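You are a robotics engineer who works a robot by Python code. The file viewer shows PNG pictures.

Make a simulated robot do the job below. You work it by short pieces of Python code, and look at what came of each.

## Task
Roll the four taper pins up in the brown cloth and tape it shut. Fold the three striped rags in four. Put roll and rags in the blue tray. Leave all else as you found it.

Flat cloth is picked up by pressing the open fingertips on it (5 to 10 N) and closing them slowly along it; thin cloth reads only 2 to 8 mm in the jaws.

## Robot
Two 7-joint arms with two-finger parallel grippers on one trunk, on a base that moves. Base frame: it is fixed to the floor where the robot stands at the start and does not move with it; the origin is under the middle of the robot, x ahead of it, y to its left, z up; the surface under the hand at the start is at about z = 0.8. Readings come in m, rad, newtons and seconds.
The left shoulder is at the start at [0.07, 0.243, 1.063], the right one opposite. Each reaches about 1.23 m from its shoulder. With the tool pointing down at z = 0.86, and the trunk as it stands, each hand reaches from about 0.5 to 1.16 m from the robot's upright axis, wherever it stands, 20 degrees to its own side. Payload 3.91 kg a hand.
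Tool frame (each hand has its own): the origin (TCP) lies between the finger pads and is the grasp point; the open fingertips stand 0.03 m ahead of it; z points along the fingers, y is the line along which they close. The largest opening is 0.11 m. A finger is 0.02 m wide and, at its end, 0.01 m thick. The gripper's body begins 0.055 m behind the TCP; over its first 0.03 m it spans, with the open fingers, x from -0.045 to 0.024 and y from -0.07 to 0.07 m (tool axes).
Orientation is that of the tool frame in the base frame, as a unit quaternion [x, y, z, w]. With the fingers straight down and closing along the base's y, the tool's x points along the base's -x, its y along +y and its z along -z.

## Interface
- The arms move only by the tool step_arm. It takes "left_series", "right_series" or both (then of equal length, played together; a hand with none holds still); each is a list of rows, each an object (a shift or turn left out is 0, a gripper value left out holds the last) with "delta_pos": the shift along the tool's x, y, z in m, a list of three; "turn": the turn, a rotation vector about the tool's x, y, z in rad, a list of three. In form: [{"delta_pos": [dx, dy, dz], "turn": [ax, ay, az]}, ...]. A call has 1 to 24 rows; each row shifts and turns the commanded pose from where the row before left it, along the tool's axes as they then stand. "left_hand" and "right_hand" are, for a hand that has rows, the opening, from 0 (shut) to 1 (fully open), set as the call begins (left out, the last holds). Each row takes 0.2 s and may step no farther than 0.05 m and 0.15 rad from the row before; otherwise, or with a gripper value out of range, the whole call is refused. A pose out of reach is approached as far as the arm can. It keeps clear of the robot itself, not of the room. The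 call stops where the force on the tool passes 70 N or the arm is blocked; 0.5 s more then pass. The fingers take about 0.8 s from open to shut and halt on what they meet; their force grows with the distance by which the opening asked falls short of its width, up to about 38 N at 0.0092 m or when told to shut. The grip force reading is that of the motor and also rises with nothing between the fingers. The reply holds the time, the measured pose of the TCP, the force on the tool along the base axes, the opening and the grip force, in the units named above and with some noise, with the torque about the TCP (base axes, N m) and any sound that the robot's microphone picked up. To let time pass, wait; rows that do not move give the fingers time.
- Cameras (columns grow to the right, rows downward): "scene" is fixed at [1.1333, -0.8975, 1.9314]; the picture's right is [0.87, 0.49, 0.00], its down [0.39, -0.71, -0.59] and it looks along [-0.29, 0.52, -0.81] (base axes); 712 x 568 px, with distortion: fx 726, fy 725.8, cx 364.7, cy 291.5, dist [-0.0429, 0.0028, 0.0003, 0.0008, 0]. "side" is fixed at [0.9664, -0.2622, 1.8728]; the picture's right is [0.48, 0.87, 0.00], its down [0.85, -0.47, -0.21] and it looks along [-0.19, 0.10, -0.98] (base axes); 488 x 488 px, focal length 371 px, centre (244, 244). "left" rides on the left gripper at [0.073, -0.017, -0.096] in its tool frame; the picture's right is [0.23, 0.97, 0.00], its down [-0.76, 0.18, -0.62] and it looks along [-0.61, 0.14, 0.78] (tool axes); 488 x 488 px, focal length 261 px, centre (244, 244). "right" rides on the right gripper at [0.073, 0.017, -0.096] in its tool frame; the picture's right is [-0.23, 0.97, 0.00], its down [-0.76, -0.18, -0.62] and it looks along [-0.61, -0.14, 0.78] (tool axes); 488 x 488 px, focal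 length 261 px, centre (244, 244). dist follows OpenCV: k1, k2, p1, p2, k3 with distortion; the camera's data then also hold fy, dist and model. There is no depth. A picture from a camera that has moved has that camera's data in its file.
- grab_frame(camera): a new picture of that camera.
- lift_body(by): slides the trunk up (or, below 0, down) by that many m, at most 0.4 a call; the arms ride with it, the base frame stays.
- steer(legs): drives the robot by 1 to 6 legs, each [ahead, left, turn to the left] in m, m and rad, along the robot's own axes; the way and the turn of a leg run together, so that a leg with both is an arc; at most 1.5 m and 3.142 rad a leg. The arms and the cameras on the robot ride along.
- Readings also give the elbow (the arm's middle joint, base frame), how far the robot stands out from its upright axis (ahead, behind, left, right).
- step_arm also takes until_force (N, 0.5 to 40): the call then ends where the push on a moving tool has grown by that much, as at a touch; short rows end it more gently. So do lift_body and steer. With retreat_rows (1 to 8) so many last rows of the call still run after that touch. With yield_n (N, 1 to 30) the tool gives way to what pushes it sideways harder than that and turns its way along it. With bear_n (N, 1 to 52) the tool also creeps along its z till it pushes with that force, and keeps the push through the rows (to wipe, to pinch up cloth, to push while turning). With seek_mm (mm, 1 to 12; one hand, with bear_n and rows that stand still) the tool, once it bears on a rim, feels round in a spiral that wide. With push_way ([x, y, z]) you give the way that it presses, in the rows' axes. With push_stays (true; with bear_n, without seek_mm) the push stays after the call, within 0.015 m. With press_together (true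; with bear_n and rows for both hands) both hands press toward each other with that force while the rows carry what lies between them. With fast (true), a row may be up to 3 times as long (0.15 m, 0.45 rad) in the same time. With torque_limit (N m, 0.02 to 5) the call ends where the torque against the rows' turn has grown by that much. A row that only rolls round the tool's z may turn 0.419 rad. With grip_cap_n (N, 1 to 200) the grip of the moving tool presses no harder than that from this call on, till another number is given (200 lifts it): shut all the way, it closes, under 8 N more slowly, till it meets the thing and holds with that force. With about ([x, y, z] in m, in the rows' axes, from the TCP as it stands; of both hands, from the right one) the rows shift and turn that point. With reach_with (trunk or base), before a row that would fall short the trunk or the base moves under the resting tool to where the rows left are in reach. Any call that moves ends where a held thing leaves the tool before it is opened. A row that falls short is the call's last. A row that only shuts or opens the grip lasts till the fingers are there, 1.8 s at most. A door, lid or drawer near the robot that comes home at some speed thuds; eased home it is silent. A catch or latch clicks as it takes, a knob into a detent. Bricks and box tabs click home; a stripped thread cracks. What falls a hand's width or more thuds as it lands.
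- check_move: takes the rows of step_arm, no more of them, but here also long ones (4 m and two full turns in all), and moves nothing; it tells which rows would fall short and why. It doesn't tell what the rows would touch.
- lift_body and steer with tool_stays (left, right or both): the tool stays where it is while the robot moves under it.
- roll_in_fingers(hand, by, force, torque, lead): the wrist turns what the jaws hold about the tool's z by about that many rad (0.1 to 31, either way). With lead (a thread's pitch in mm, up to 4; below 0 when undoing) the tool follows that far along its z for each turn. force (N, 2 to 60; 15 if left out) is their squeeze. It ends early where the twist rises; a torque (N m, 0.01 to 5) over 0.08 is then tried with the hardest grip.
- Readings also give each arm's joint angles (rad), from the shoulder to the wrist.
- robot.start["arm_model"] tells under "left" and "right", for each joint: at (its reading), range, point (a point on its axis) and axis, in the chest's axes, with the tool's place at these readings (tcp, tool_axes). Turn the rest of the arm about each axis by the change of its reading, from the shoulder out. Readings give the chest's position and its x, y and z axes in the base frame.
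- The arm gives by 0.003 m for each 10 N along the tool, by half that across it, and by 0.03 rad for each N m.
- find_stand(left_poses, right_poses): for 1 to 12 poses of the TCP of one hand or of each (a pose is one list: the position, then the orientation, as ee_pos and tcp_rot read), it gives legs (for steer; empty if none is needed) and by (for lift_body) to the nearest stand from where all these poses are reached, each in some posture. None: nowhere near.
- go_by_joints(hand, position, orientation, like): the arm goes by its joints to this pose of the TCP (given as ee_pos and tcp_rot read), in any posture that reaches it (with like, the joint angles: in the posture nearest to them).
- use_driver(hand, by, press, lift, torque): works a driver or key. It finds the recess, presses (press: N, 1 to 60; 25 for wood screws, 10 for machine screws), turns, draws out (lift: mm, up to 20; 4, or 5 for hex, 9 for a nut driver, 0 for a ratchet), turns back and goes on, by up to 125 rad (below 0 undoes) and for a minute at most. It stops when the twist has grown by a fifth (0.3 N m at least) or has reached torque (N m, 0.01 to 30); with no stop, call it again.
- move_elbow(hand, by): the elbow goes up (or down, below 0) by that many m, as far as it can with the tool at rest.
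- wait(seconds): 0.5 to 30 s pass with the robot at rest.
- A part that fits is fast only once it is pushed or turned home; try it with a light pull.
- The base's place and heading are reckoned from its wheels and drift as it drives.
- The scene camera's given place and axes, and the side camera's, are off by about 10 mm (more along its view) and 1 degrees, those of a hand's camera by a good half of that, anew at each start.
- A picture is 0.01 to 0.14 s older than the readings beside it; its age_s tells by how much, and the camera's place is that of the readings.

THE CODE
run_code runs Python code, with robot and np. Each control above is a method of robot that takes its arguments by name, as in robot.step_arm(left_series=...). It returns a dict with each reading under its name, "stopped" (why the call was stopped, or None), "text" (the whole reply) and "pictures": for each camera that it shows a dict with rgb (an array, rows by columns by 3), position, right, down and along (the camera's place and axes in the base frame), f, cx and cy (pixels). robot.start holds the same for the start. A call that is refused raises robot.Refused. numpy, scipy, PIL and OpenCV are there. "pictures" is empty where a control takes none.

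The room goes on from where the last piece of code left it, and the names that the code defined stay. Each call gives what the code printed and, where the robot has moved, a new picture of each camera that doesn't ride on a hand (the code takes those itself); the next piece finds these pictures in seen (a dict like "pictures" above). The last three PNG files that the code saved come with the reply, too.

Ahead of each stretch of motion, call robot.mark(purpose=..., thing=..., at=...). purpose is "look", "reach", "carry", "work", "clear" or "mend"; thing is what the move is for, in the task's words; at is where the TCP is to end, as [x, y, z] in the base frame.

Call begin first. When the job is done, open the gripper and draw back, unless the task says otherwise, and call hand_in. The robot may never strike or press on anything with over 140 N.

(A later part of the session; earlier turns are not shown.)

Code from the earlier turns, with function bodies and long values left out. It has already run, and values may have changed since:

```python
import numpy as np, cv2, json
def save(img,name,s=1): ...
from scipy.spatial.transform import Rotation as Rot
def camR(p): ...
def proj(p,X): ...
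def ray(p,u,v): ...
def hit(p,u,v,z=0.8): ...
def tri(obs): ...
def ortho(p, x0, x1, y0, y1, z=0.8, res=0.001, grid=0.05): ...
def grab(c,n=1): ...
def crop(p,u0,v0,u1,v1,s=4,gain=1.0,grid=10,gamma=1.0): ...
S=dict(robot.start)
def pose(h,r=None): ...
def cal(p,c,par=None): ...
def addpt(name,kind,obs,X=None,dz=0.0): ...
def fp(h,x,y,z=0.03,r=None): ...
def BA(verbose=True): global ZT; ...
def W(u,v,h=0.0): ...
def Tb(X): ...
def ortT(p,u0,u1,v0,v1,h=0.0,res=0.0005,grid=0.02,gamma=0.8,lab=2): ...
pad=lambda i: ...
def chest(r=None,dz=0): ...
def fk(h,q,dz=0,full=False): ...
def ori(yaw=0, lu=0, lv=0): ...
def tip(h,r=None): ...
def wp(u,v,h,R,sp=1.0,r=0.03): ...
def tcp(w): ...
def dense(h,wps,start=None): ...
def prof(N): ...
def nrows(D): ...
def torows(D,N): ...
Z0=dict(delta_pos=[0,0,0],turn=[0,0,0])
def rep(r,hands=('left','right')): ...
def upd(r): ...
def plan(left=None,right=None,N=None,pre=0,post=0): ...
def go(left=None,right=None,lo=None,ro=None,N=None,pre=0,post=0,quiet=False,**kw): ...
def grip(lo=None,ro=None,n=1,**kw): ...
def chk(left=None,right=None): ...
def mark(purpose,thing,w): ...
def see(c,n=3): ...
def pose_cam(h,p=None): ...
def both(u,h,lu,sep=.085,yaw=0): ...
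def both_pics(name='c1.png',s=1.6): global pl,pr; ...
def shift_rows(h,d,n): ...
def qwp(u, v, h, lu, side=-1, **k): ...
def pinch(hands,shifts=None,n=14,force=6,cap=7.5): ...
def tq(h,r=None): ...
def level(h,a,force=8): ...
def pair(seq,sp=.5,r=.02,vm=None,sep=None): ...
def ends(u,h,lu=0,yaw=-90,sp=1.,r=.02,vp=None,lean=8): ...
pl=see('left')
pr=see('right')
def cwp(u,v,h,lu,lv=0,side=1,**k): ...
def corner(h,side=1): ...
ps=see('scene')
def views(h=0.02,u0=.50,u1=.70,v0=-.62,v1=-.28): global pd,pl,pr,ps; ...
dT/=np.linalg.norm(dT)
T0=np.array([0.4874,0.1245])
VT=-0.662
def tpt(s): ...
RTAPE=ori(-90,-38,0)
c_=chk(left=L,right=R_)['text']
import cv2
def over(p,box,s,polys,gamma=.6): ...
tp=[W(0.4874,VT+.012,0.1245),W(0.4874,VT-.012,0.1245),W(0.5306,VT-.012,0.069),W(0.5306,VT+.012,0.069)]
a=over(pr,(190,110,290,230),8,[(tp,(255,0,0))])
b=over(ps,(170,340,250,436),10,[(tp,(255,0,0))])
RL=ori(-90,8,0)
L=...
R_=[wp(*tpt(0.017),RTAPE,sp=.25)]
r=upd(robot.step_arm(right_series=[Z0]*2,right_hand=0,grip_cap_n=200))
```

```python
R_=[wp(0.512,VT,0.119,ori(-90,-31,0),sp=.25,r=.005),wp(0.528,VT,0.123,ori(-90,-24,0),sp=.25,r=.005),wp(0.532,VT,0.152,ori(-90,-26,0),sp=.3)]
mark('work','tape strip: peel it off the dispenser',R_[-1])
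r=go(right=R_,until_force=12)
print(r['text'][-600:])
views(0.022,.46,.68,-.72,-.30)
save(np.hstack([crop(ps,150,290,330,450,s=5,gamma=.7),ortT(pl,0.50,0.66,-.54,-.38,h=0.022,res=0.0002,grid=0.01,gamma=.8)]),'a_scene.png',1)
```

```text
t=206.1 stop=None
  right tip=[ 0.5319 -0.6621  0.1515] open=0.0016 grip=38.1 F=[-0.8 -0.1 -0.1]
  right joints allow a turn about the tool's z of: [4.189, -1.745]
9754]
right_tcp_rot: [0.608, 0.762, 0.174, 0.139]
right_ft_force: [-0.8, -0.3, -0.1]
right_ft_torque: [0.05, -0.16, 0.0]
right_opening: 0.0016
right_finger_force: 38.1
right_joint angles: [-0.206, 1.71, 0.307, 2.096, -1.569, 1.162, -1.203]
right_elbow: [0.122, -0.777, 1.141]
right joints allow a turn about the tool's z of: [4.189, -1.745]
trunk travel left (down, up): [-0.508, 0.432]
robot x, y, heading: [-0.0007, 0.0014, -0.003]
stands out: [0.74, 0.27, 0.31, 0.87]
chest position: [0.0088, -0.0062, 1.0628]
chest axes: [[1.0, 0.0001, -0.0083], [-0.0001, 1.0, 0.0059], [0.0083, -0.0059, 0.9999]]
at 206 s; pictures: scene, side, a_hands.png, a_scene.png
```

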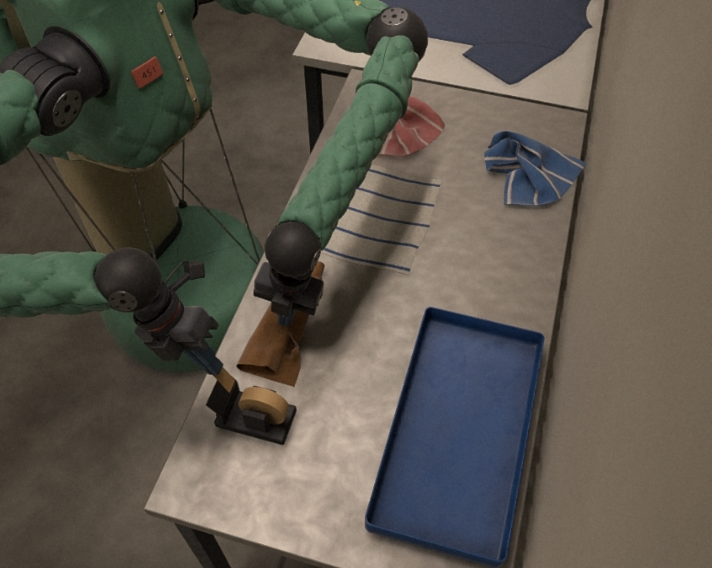

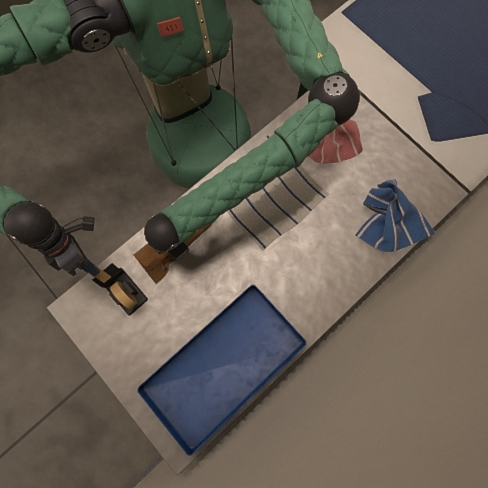

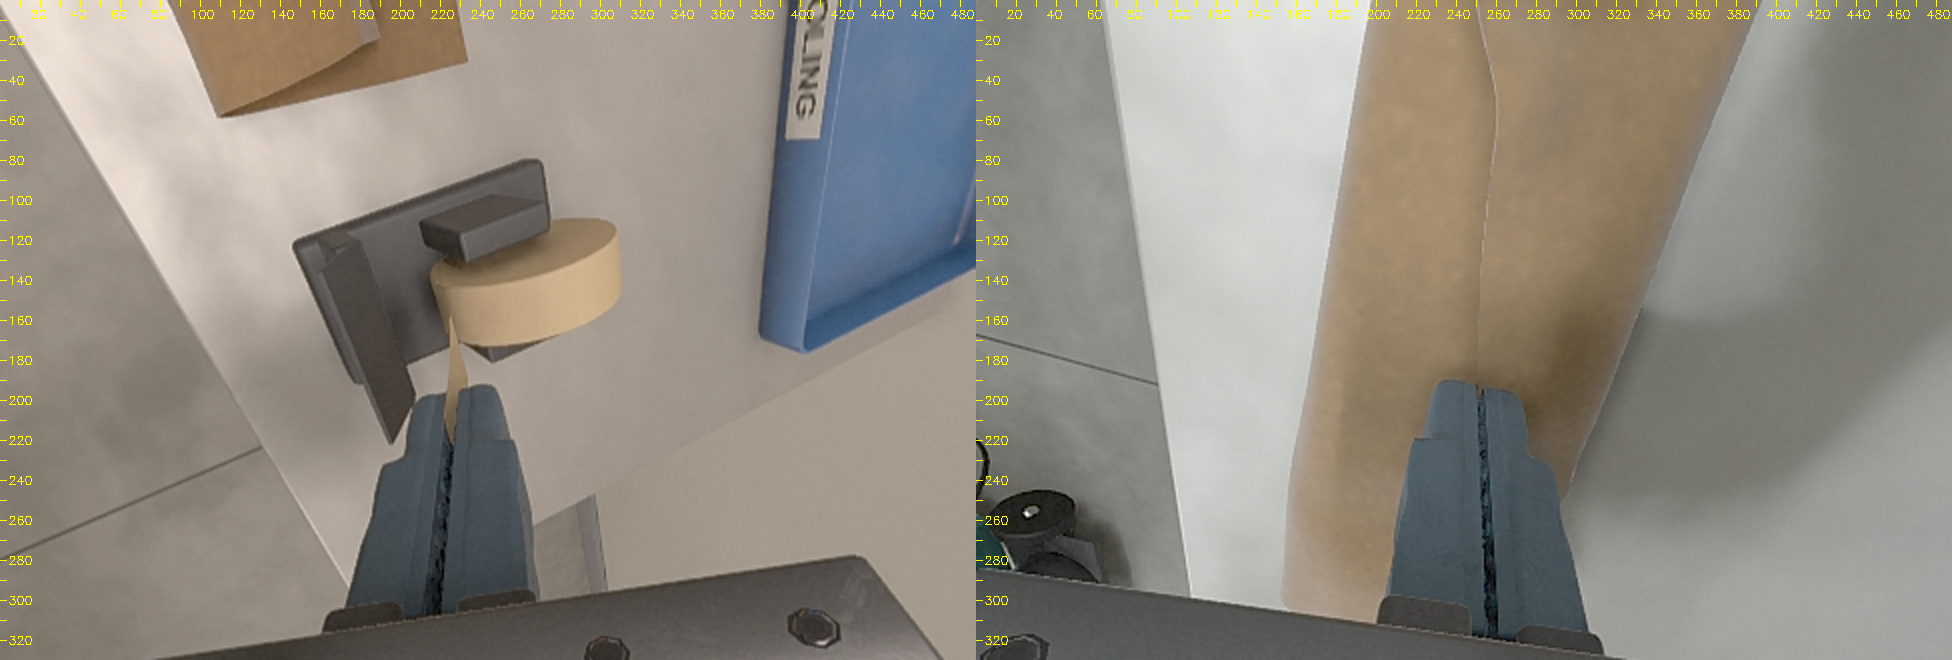

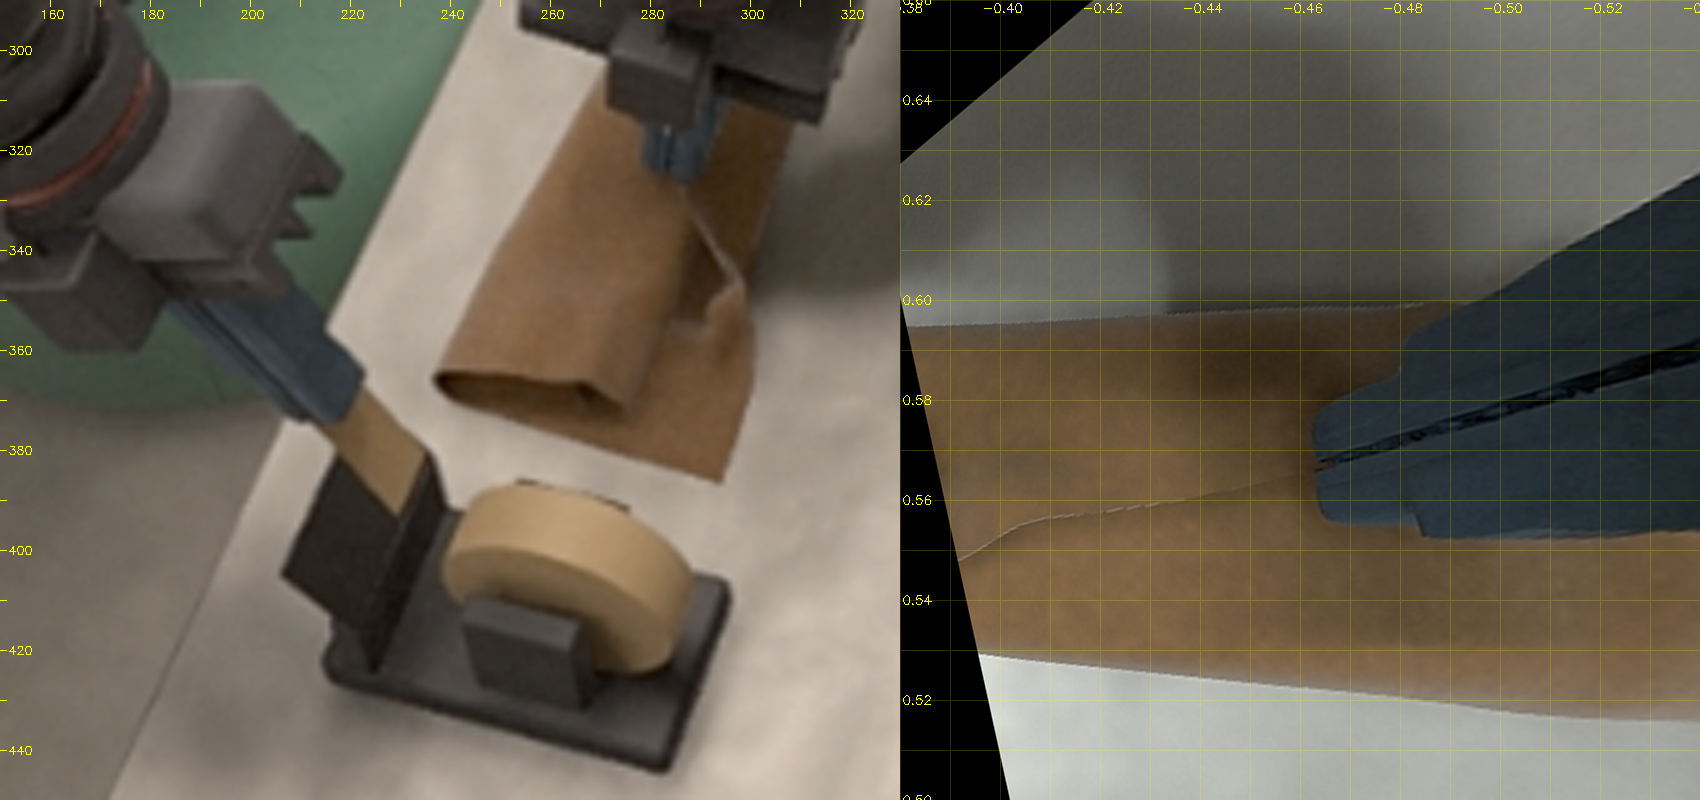

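```python
VTP=-0.441
RLAY=ori(-90,-74,0)
R_=[wp(0.503,-0.59,0.128,ori(-90,-48,0)),wp(0.488,-0.47,0.068,ori(-90,-70,0),sp=.8),wp(0.505,VTP,0.052,RLAY,sp=.5,r=.015),wp(0.544,VTP,0.046,RLAY,sp=.35)]
c_=chk(right=R_)['text']
if 'every row' in c_:
    mark('carry','tape strip: over the seam of the roll',R_[-1])
    r=go(right=R_,post=1)
    views(0.022,.46,.68,-.72,-.30)
    save(np.hstack([crop(ps,200,260,350,420,s=5,gamma=.7),ortT(pl,0.50,0.66,-.54,-.38,h=0.035,res=0.0002,grid=0.01,gamma=.8)]),'a_scene.png',1)
```

```text
right hand would fall short: row 2, 3, 4 (row 2: joint 4 at its end (1 is at the shoulder); short by 0.055 m and 0.14 rad; another posture of the arm reaches the last pose; with reach_with the robot looks for a place from which the rows are in reach)
at 206 s; pictures: scene, side
```

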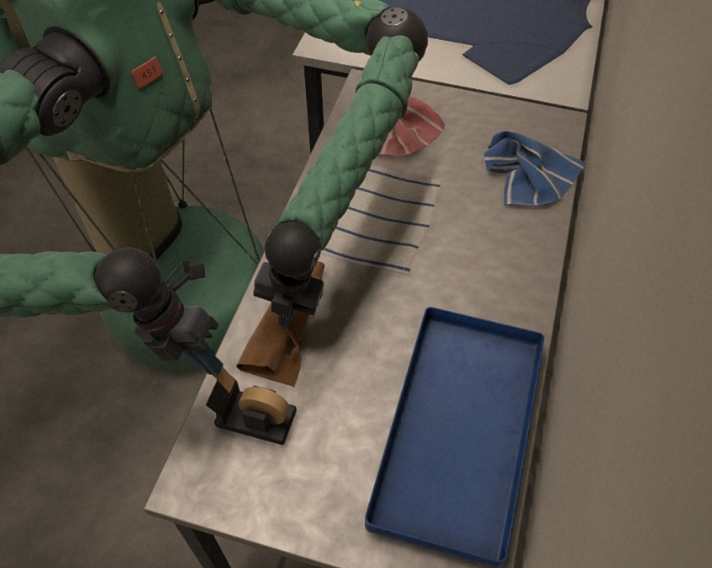

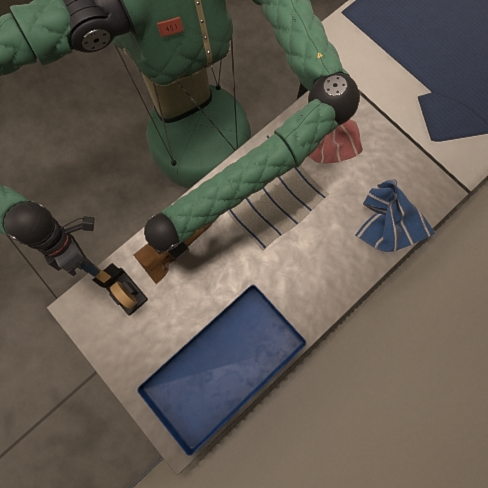

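```python
am=robot.start['arm_model']['right']
print(am.keys() if isinstance(am,dict) else type(am))
import pprint; pprint.pprint(am,width=160)
print([k for k in S.keys()])
```

```text
dict_keys(['at', 'range', 'point', 'axis', 'slides', 'tcp', 'tool_axes'])
{'at': [1.98933, 1.17897, -1.72631, 1.94482, -1.34408, 1.72386, -2.37051],
 'axis': [[0.0, -1.0, 0.0024],
          [0.415, -0.0022, -0.9098],
          [0.3475, -0.9238, 0.1607],
          [-0.2798, 0.0614, 0.9581],
          [0.7061, 0.6893, 0.162],
          [-0.6967, 0.7172, -0.0149],
          [0.0173, -0.0039, -0.9998]],
 'point': [[0.06, -0.1534, 0.0017],
           [0.06, -0.24, 0.0019],
           [0.1164, -0.3899, 0.028],
           [0.2812, -0.7256, 0.0976],
           [0.4181, -0.6422, 0.1322],
           [0.6578, -0.4082, 0.1872],
           [0.6588, -0.4085, 0.1323]],
 'range': [[-1.15192, 2.96706], [-0.40143, 2.56563], [-2.56563, 2.56563], [0.03491, 2.51327], [-2.86234, 2.86234], [-2.00713, 2.00713], [-3.00197, 3.00197]],
 'slides': [False, False, False, False, False, False, False],
 'tcp': [0.6611, -0.409, -0.0027],
 'tool_axes': [[-0.9998, 0.0001, -0.0173], [0.0002, 1.0, -0.0039], [0.0173, -0.0039, -0.9998]]}
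['stopped', 'text', 'time', 'left_ee_pos', 'left_tcp_rot', 'left_ft_force', 'left_ft_torque', 'left_opening', 'left_finger_force', 'left_joint angles', 'left_elbow', 'right_ee_pos', 'right_tcp_rot', 'right_ft_force', 'right_ft_torque', 'right_opening', 'right_finger_force', 'right_joint angles', 'right_elbow', 'trunk travel left (down, up)', 'robot x, y, heading', 'stands out', 'chest position', 'chest axes', 'pictures', 'arm_model', "left joints allow a turn about the tool's z of", "right joints allow a turn about the tool's z of", 'left_mean force', 'right_mean force', 'stopped in row 4 (left hand)']
at 206 s; pictures: none, as the robot has not moved
```

```python
def fk(h,q):
    m=robot.start['arm_model'][h]; pts=np.array(m['point'],float); ax=np.array(m['axis'],float); t=np.array(m['tcp'],float); A=np.array(m['tool_axes'],float)
    for i in range(7):
        Rr=Rot.from_rotvec(ax[i]/np.linalg.norm(ax[i])*(q[i]-m['at'][i])); o=pts[i].copy()
        pts[i+1:]=Rr.apply(pts[i+1:]-o)+o if i<6 else pts[i+1:]
        if i<6: ax[i+1:]=Rr.apply(ax[i+1:])
        t=Rr.apply(t-o)+o; A=Rr.apply(A)
    return pts,t,A
q=np.array(S['right_joint angles'])
for j4 in (0.035,0.5,1.0,2.096,2.3,2.4,2.513):
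    q2=q.copy(); q2[3]=j4; pts,t,A=fk('right',q2); print(j4,np.linalg.norm(pts[5]-pts[1]).round(3))
pts,t,A=fk('right',q); C=np.array(S['chest position']); CA=np.array(S['chest axes']).T
sh=C+CA@pts[1]; print('shoulder',Tb(sh),'tcp',C+CA@t,S['right_ee_pos'], np.linalg.norm(pts[5]-t))
def wrist(w): return w['p']-w['R'].apply([0,0,0.22])
for dz in (0,.1,.15,.2):
    print(dz,[np.linalg.norm(wrist(w)-sh-[0,0,dz]).round(3) for w in R_+[wp(0.544,VTP,0.036,RLAY),wp(0.51,VTP,0.045,RLAY)]])
```

```text
0.035 1.041
0.5 1.026
1.0 0.949
2.096 0.585
2.3 0.494
2.4 0.448
2.513 0.394
shoulder [ 0.01213089 -0.25535842  0.26591422] tcp [ 0.644665   -0.52752985  0.98336566] [0.6536, -0.5295, 0.9754] 0.18993036021346874
0 [np.float64(0.468), np.float64(0.365), np.float64(0.37), np.float64(0.403), np.float64(0.407), np.float64(0.377)]
0.1 [np.float64(0.477), np.float64(0.41), np.float64(0.422), np.float64(0.452), np.float64(0.458), np.float64(0.429)]
0.15 [np.float64(0.489), np.float64(0.439), np.float64(0.453), np.float64(0.482), np.float64(0.489), np.float64(0.461)]
0.2 [np.float64(0.505), np.float64(0.472), np.float64(0.488), np.float64(0.516), np.float64(0.523), np.float64(0.496)]
at 206 s; pictures: none, as the robot has not moved
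```

```python
mark('carry','tape strip: over the seam of the roll',R_[-1])
r=upd(robot.lift_body(by=0.13,tool_stays='both')); rep(r,['left','right'])
c_=chk(right=R_)['text']
if 'every row' in c_:
    r=go(right=R_,post=1); rep(r,['left'])
views(0.022,.46,.68,-.72,-.30)
save(np.hstack([crop(ps,200,260,350,420,s=5,gamma=.7),ortT(pl,0.50,0.66,-.54,-.38,h=0.035,res=0.0002,grid=0.01,gamma=.8)]),'a_scene.png',1)
```

```text
t=208.8 stop=None
  left tip=[ 0.5671 -0.4716  0.0269] open=0.0003 grip=0.1 F=[-0.1  0.6 -0.5]
  right tip=[ 0.5319 -0.6622  0.1513] open=0.0016 grip=38.2 F=[-0.6 -0.4  0.1]
every row is in reach
t=211.7 stop=None
  right tip=[ 0.5422 -0.4404  0.0464] open=0.0016 grip=38.1 F=[-0.9 -0.5 -0.1]
  right joints allow a turn about the tool's z of: [1.571, -1.745]
t=211.7 stop=None
  left tip=[ 0.567  -0.4713  0.0273] open=0.0003 grip=0.1 F=[ 0.4  1.  -0.4]
  right joints allow a turn about the tool's z of: [1.571, -1.745]
at 212 s; pictures: scene, side, a_hands.png, a_scene.png
```

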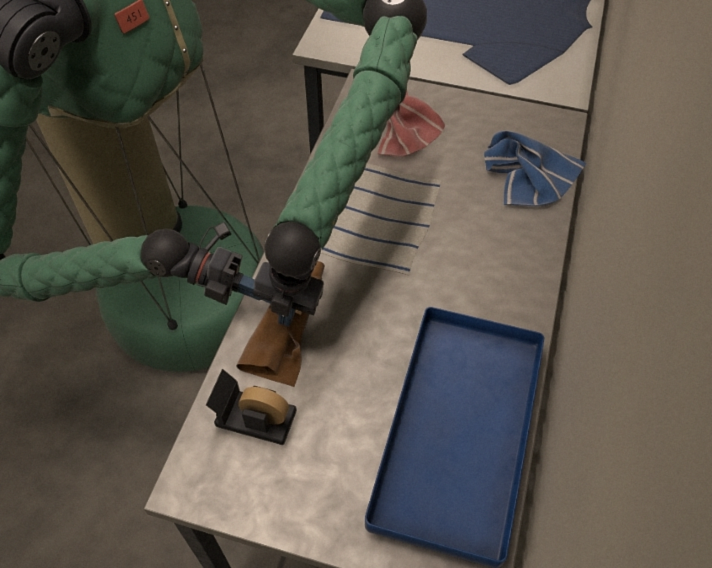

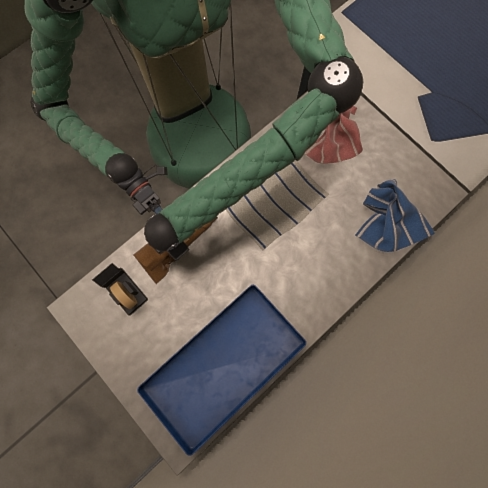

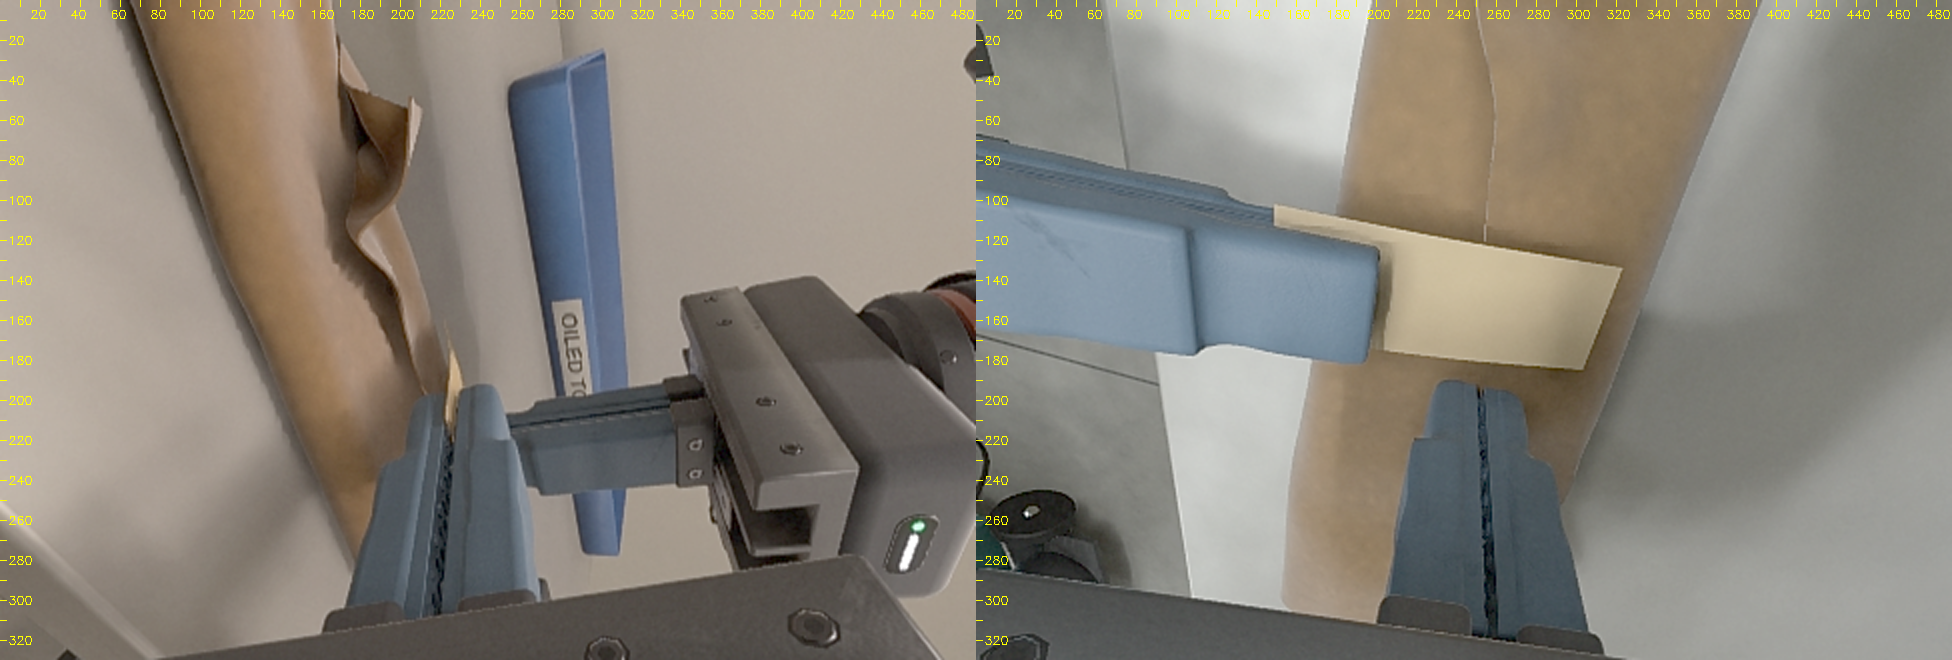

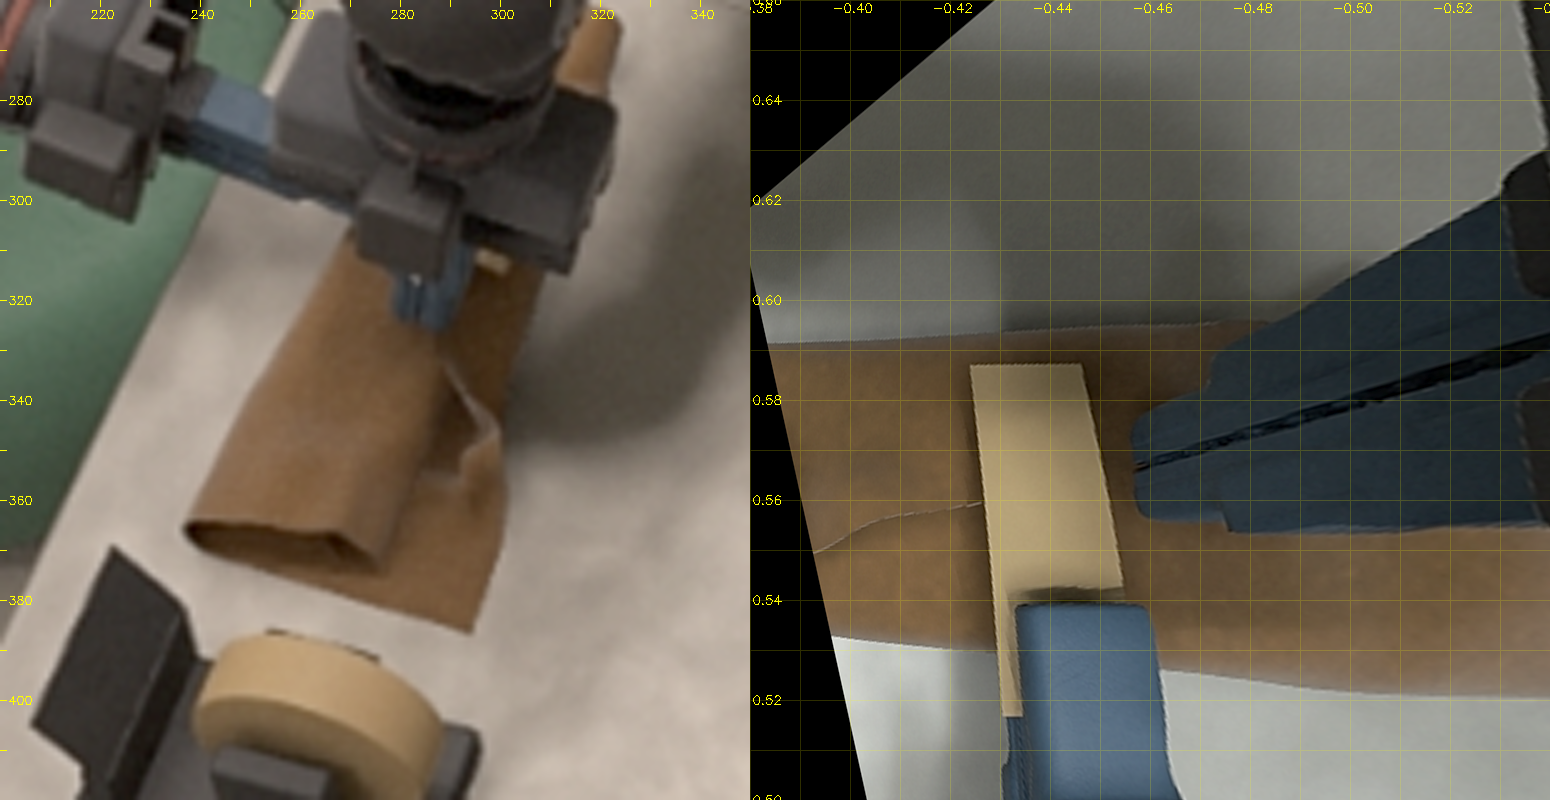

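```python
RV=ori(-90,0,0)
R_=[wp(0.5475,VTP,0.0365,RLAY,sp=.2)]
mark('work','tape strip: stick it on the flap',R_[-1])
r=go(right=R_,post=1)
L=[wp(0.573,-0.470,0.036,ori(-90,5,0),sp=.3,r=.004),wp(0.581,-0.444,0.039,RV,sp=.3,r=.004),wp(0.581,-0.441,0.029,RV,sp=.25)]
r=go(left=L)
r=upd(robot.step_arm(left_series=[Z0]*8,bear_n=8)); rep(r,['left','right']); tq('left')
views(0.022,.46,.68,-.72,-.30)
save(np.hstack([crop(ps,200,260,350,420,s=5,gamma=.7),ortT(pl,0.50,0.66,-.52,-.36,h=0.024,res=0.0002,grid=0.01,gamma=.8)]),'a_scene.png',1)
```

```text
t=213.3 stop=None
  right tip=[ 0.549  -0.441   0.0363] open=0.0016 grip=38.4 F=[-0.9 -0.6  0.3]
  right joints allow a turn about the tool's z of: [1.396, -1.745]
t=214.7 stop=None
  left tip=[ 0.5815 -0.4416  0.0294] open=0.0003 grip=0.1 F=[ 0.3  0.7 -0.3]
  left joints allow a turn about the tool's z of: [3.142, -2.793]
t=216.5 stop=None
  left tip=[ 0.581  -0.4418  0.0218] open=0.0003 grip=0.3 F=[-0.8  2.1  7.9]
  right tip=[ 0.5495 -0.4411  0.0358] open=0.0016 grip=38.1 F=[ 0.8 -1.6 -1.8]
  left joints allow a turn about the tool's z of: [3.142, -2.793]
left F tool [ 2.1 -0.9 -7.9] T about tips [-0.042 -0.129  0.   ] centre of push y=0.0053 x=-0.0164 y axis rise 0.0000 z [ 0.  0. -1.]
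at 217 s; pictures: scene, side, a_hands.png, a_scene.png
```

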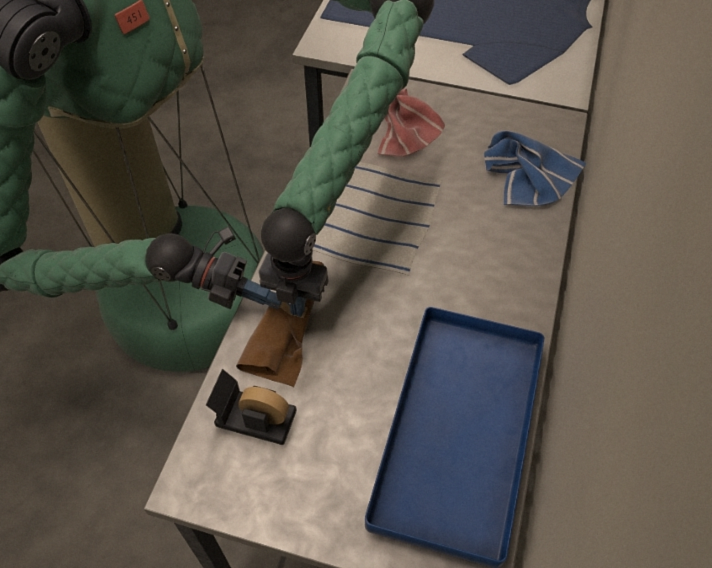

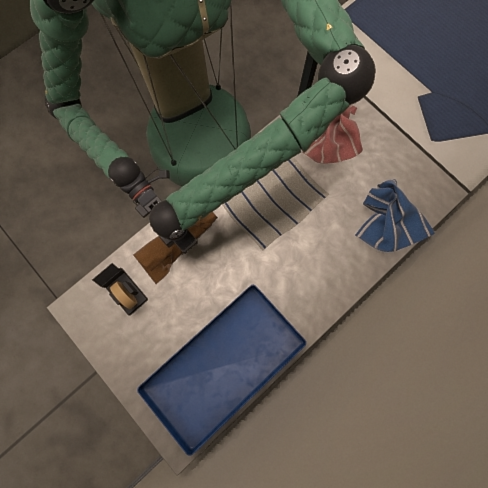

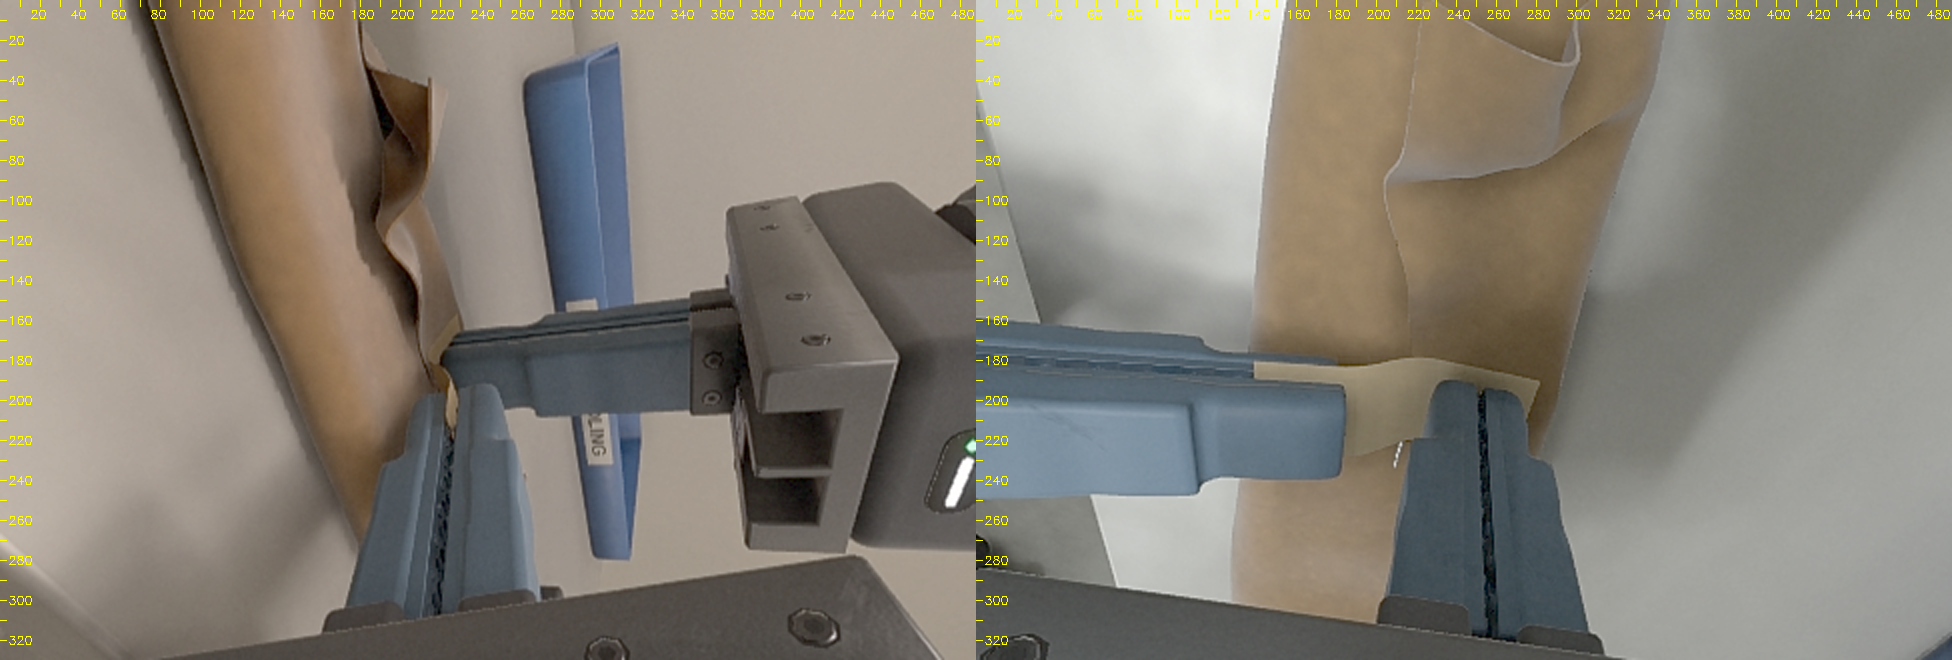

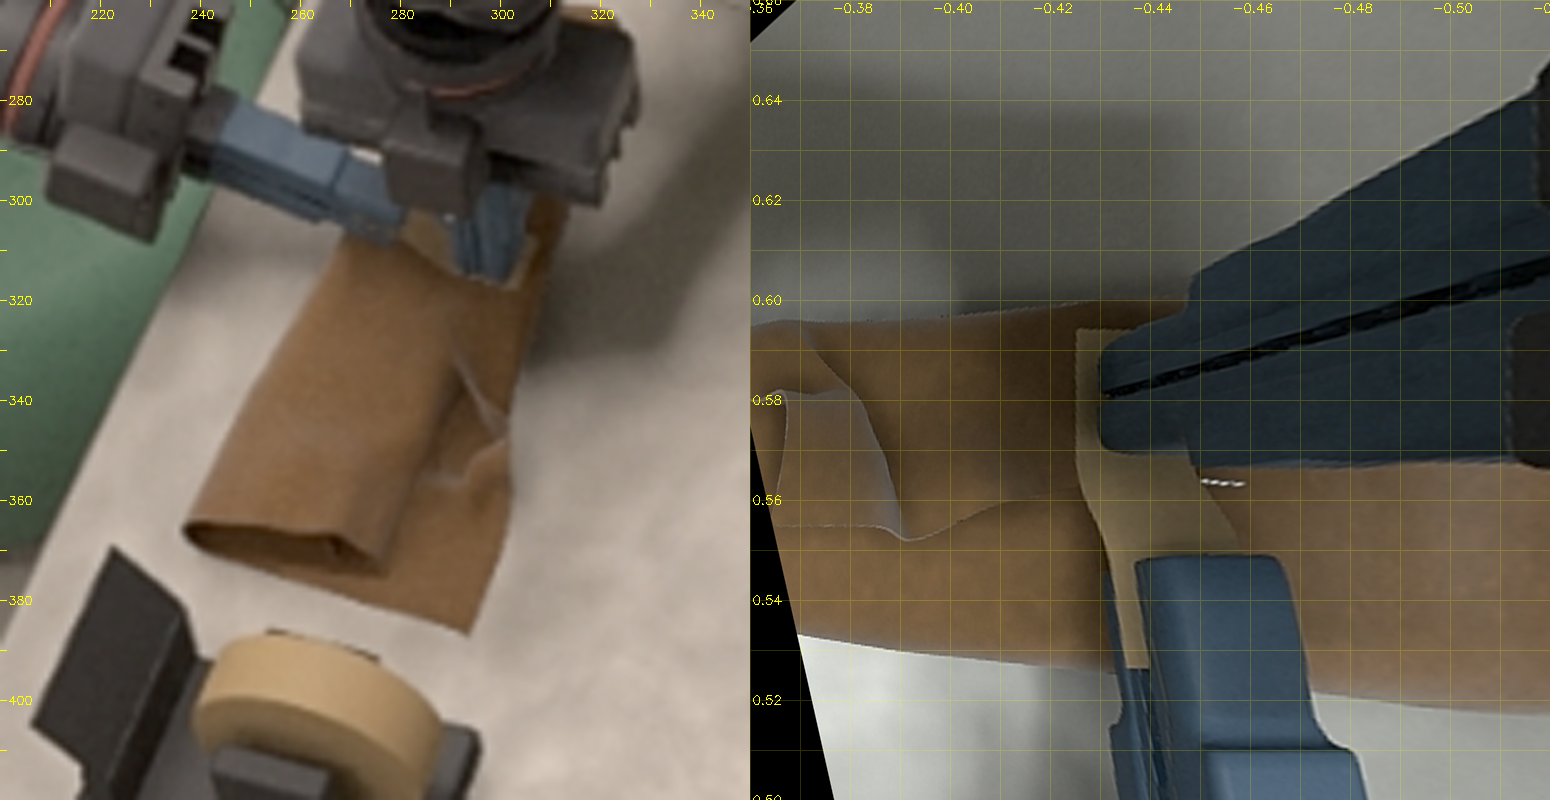

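```python
R_=[wp(0.522,VTP,0.042,RLAY,sp=.3,r=.005),wp(0.503,VTP-0.004,0.050,ori(-90,-70,0),sp=.4)]
mark('clear','tape strip',R_[-1])
grip(ro=0.012)
r=go(right=R_,post=1); rep(r,['left'])
views(0.022,.46,.68,-.72,-.30)
save(np.hstack([crop(ps,200,260,350,420,s=5,gamma=.7),ortT(pl,0.50,0.66,-.52,-.36,h=0.024,res=0.0002,grid=0.01,gamma=.8)]),'a_scene.png',1)
```

```text
t=217.3 stop=None
  right tip=[ 0.549  -0.4413  0.0365] open=0.0113 grip=0.1 F=[ 0.2 -0.2  1.1]
  right joints allow a turn about the tool's z of: [1.396, -1.745]
t=219.0 stop=None
  right tip=[ 0.5025 -0.4445  0.0499] open=0.0116 grip=0.1 F=[-0.7 -0.4  0.1]
  right joints allow a turn about the tool's z of: [1.396, -1.745]
t=219.0 stop=None
  left tip=[ 0.5818 -0.4413  0.0212] open=0.0003 grip=0.2 F=[0.1 0.2 5. ]
  right joints allow a turn about the tool's z of: [1.396, -1.745]
at 219 s; pictures: scene, side, a_hands.png, a_scene.png
```

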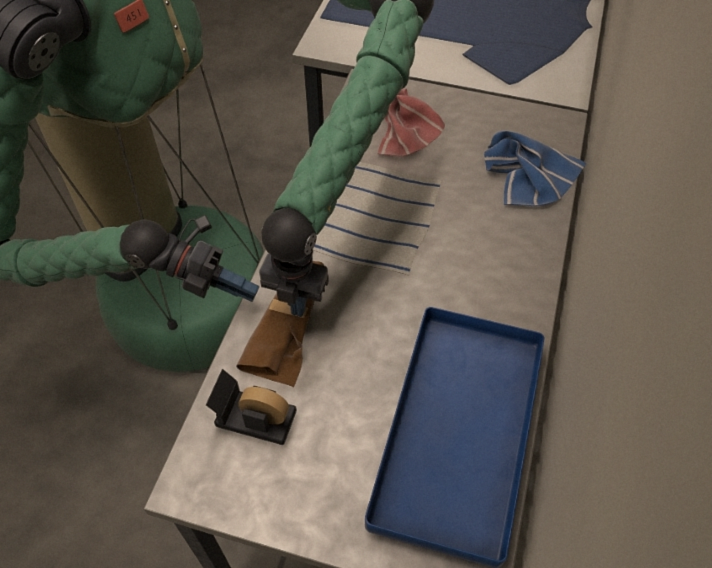

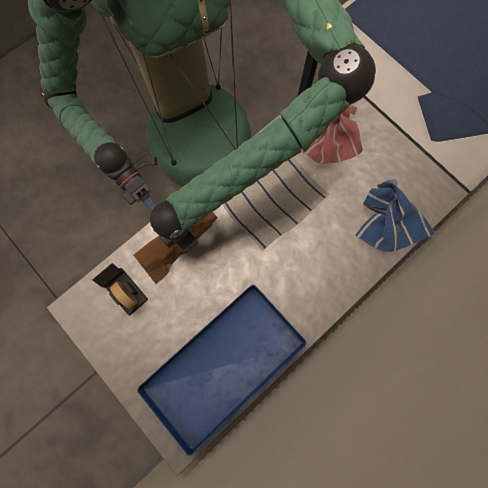

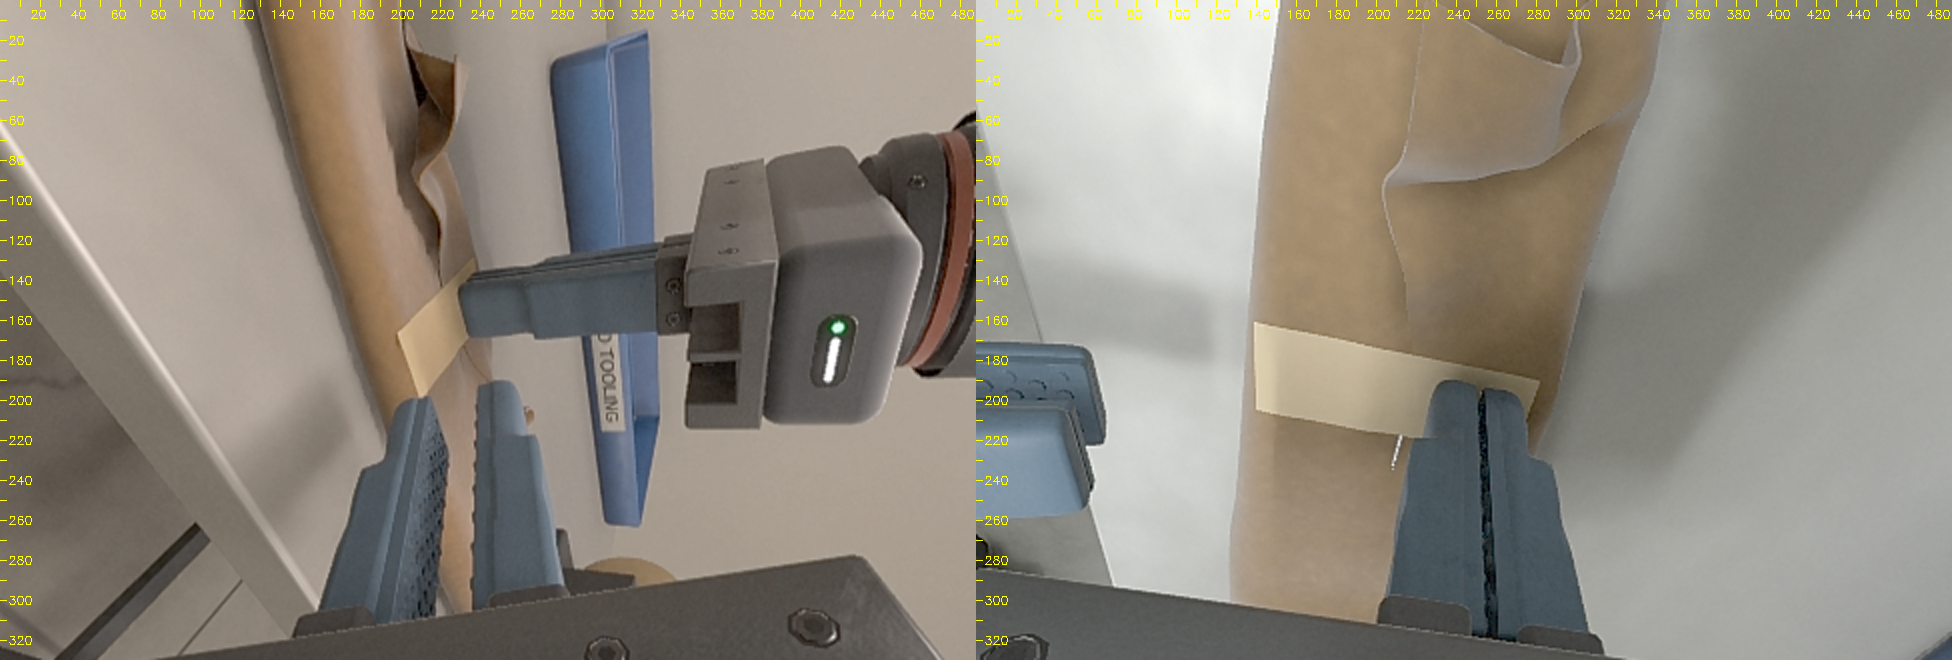

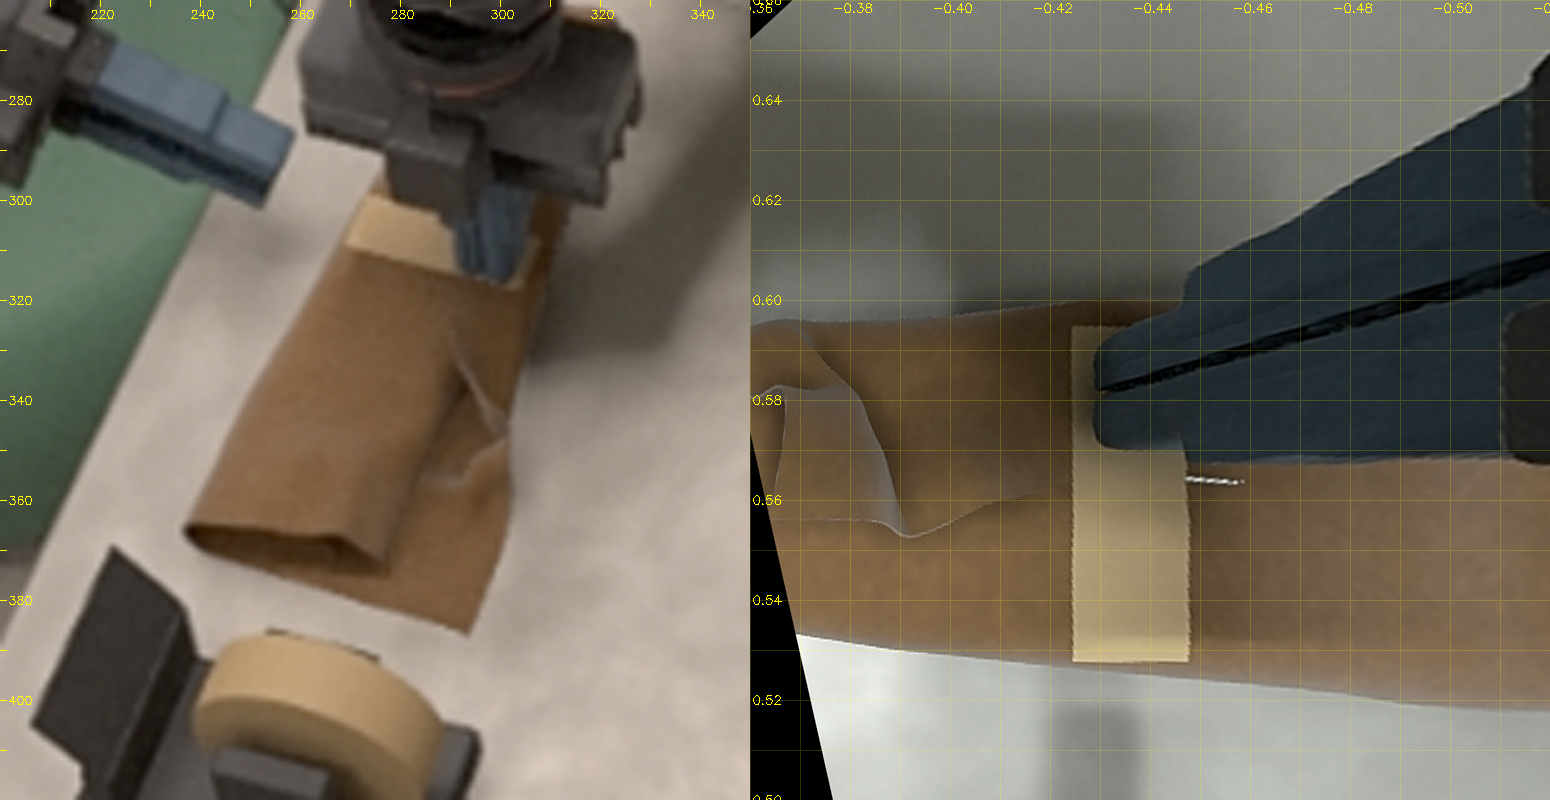

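```python
def dab(u,v,R=RV,force=10,n=7):
    t=tip('left')
    L=[wp(t[0]-0.002,t[1],0.034,R,sp=.3,r=.004),wp(u+0.002,v,0.034,R,sp=.3,r=.004),wp(u,v,0.0265,R,sp=.25)]
    go(left=L,quiet=True)
    r=upd(robot.step_arm(left_series=[Z0]*n,bear_n=force)); rep(r,['left']); tq('left')
mark('work','tape strip: press it down across the seam',wp(0.541,-0.439,0.021,RV))
dab(0.561,-0.439)
dab(0.541,-0.439)
views(0.022,.46,.68,-.72,-.30)
save(np.hstack([crop(ps,200,260,350,420,s=5,gamma=.7),ortT(pl,0.50,0.66,-.52,-.36,h=0.021,res=0.0002,grid=0.01,gamma=.8)]),'a_scene.png',1)
```

```text
t=221.6 stop=None
  left tip=[ 0.5609 -0.4392  0.0206] open=0.0003 grip=0.3 F=[-0.5  0.7  8.7]
  left joints allow a turn about the tool's z of: [3.142, -2.793]
left F tool [ 0.7 -0.5 -8.7] T about tips [ 0.002 -0.1   -0.01 ] centre of push y=-0.0003 x=-0.0115 y axis rise 0.0028 z [ 2.8e-03 -3.0e-04 -1.0e+00]
t=224.4 stop=None
  left tip=[ 0.5395 -0.4391  0.02  ] open=0.0003 grip=0.1 F=[-2.3  2.   9.6]
  left joints allow a turn about the tool's z of: [3.142, -2.618]
left F tool [ 2.  -2.3 -9.6] T about tips [ 0.083 -0.147 -0.01 ] centre of push y=-0.0087 x=-0.0153 y axis rise -0.0028 z [-2.8e-03  3.0e-04 -1.0e+00]
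at 224 s; pictures: scene, side, a_hands.png, a_scene.png
```

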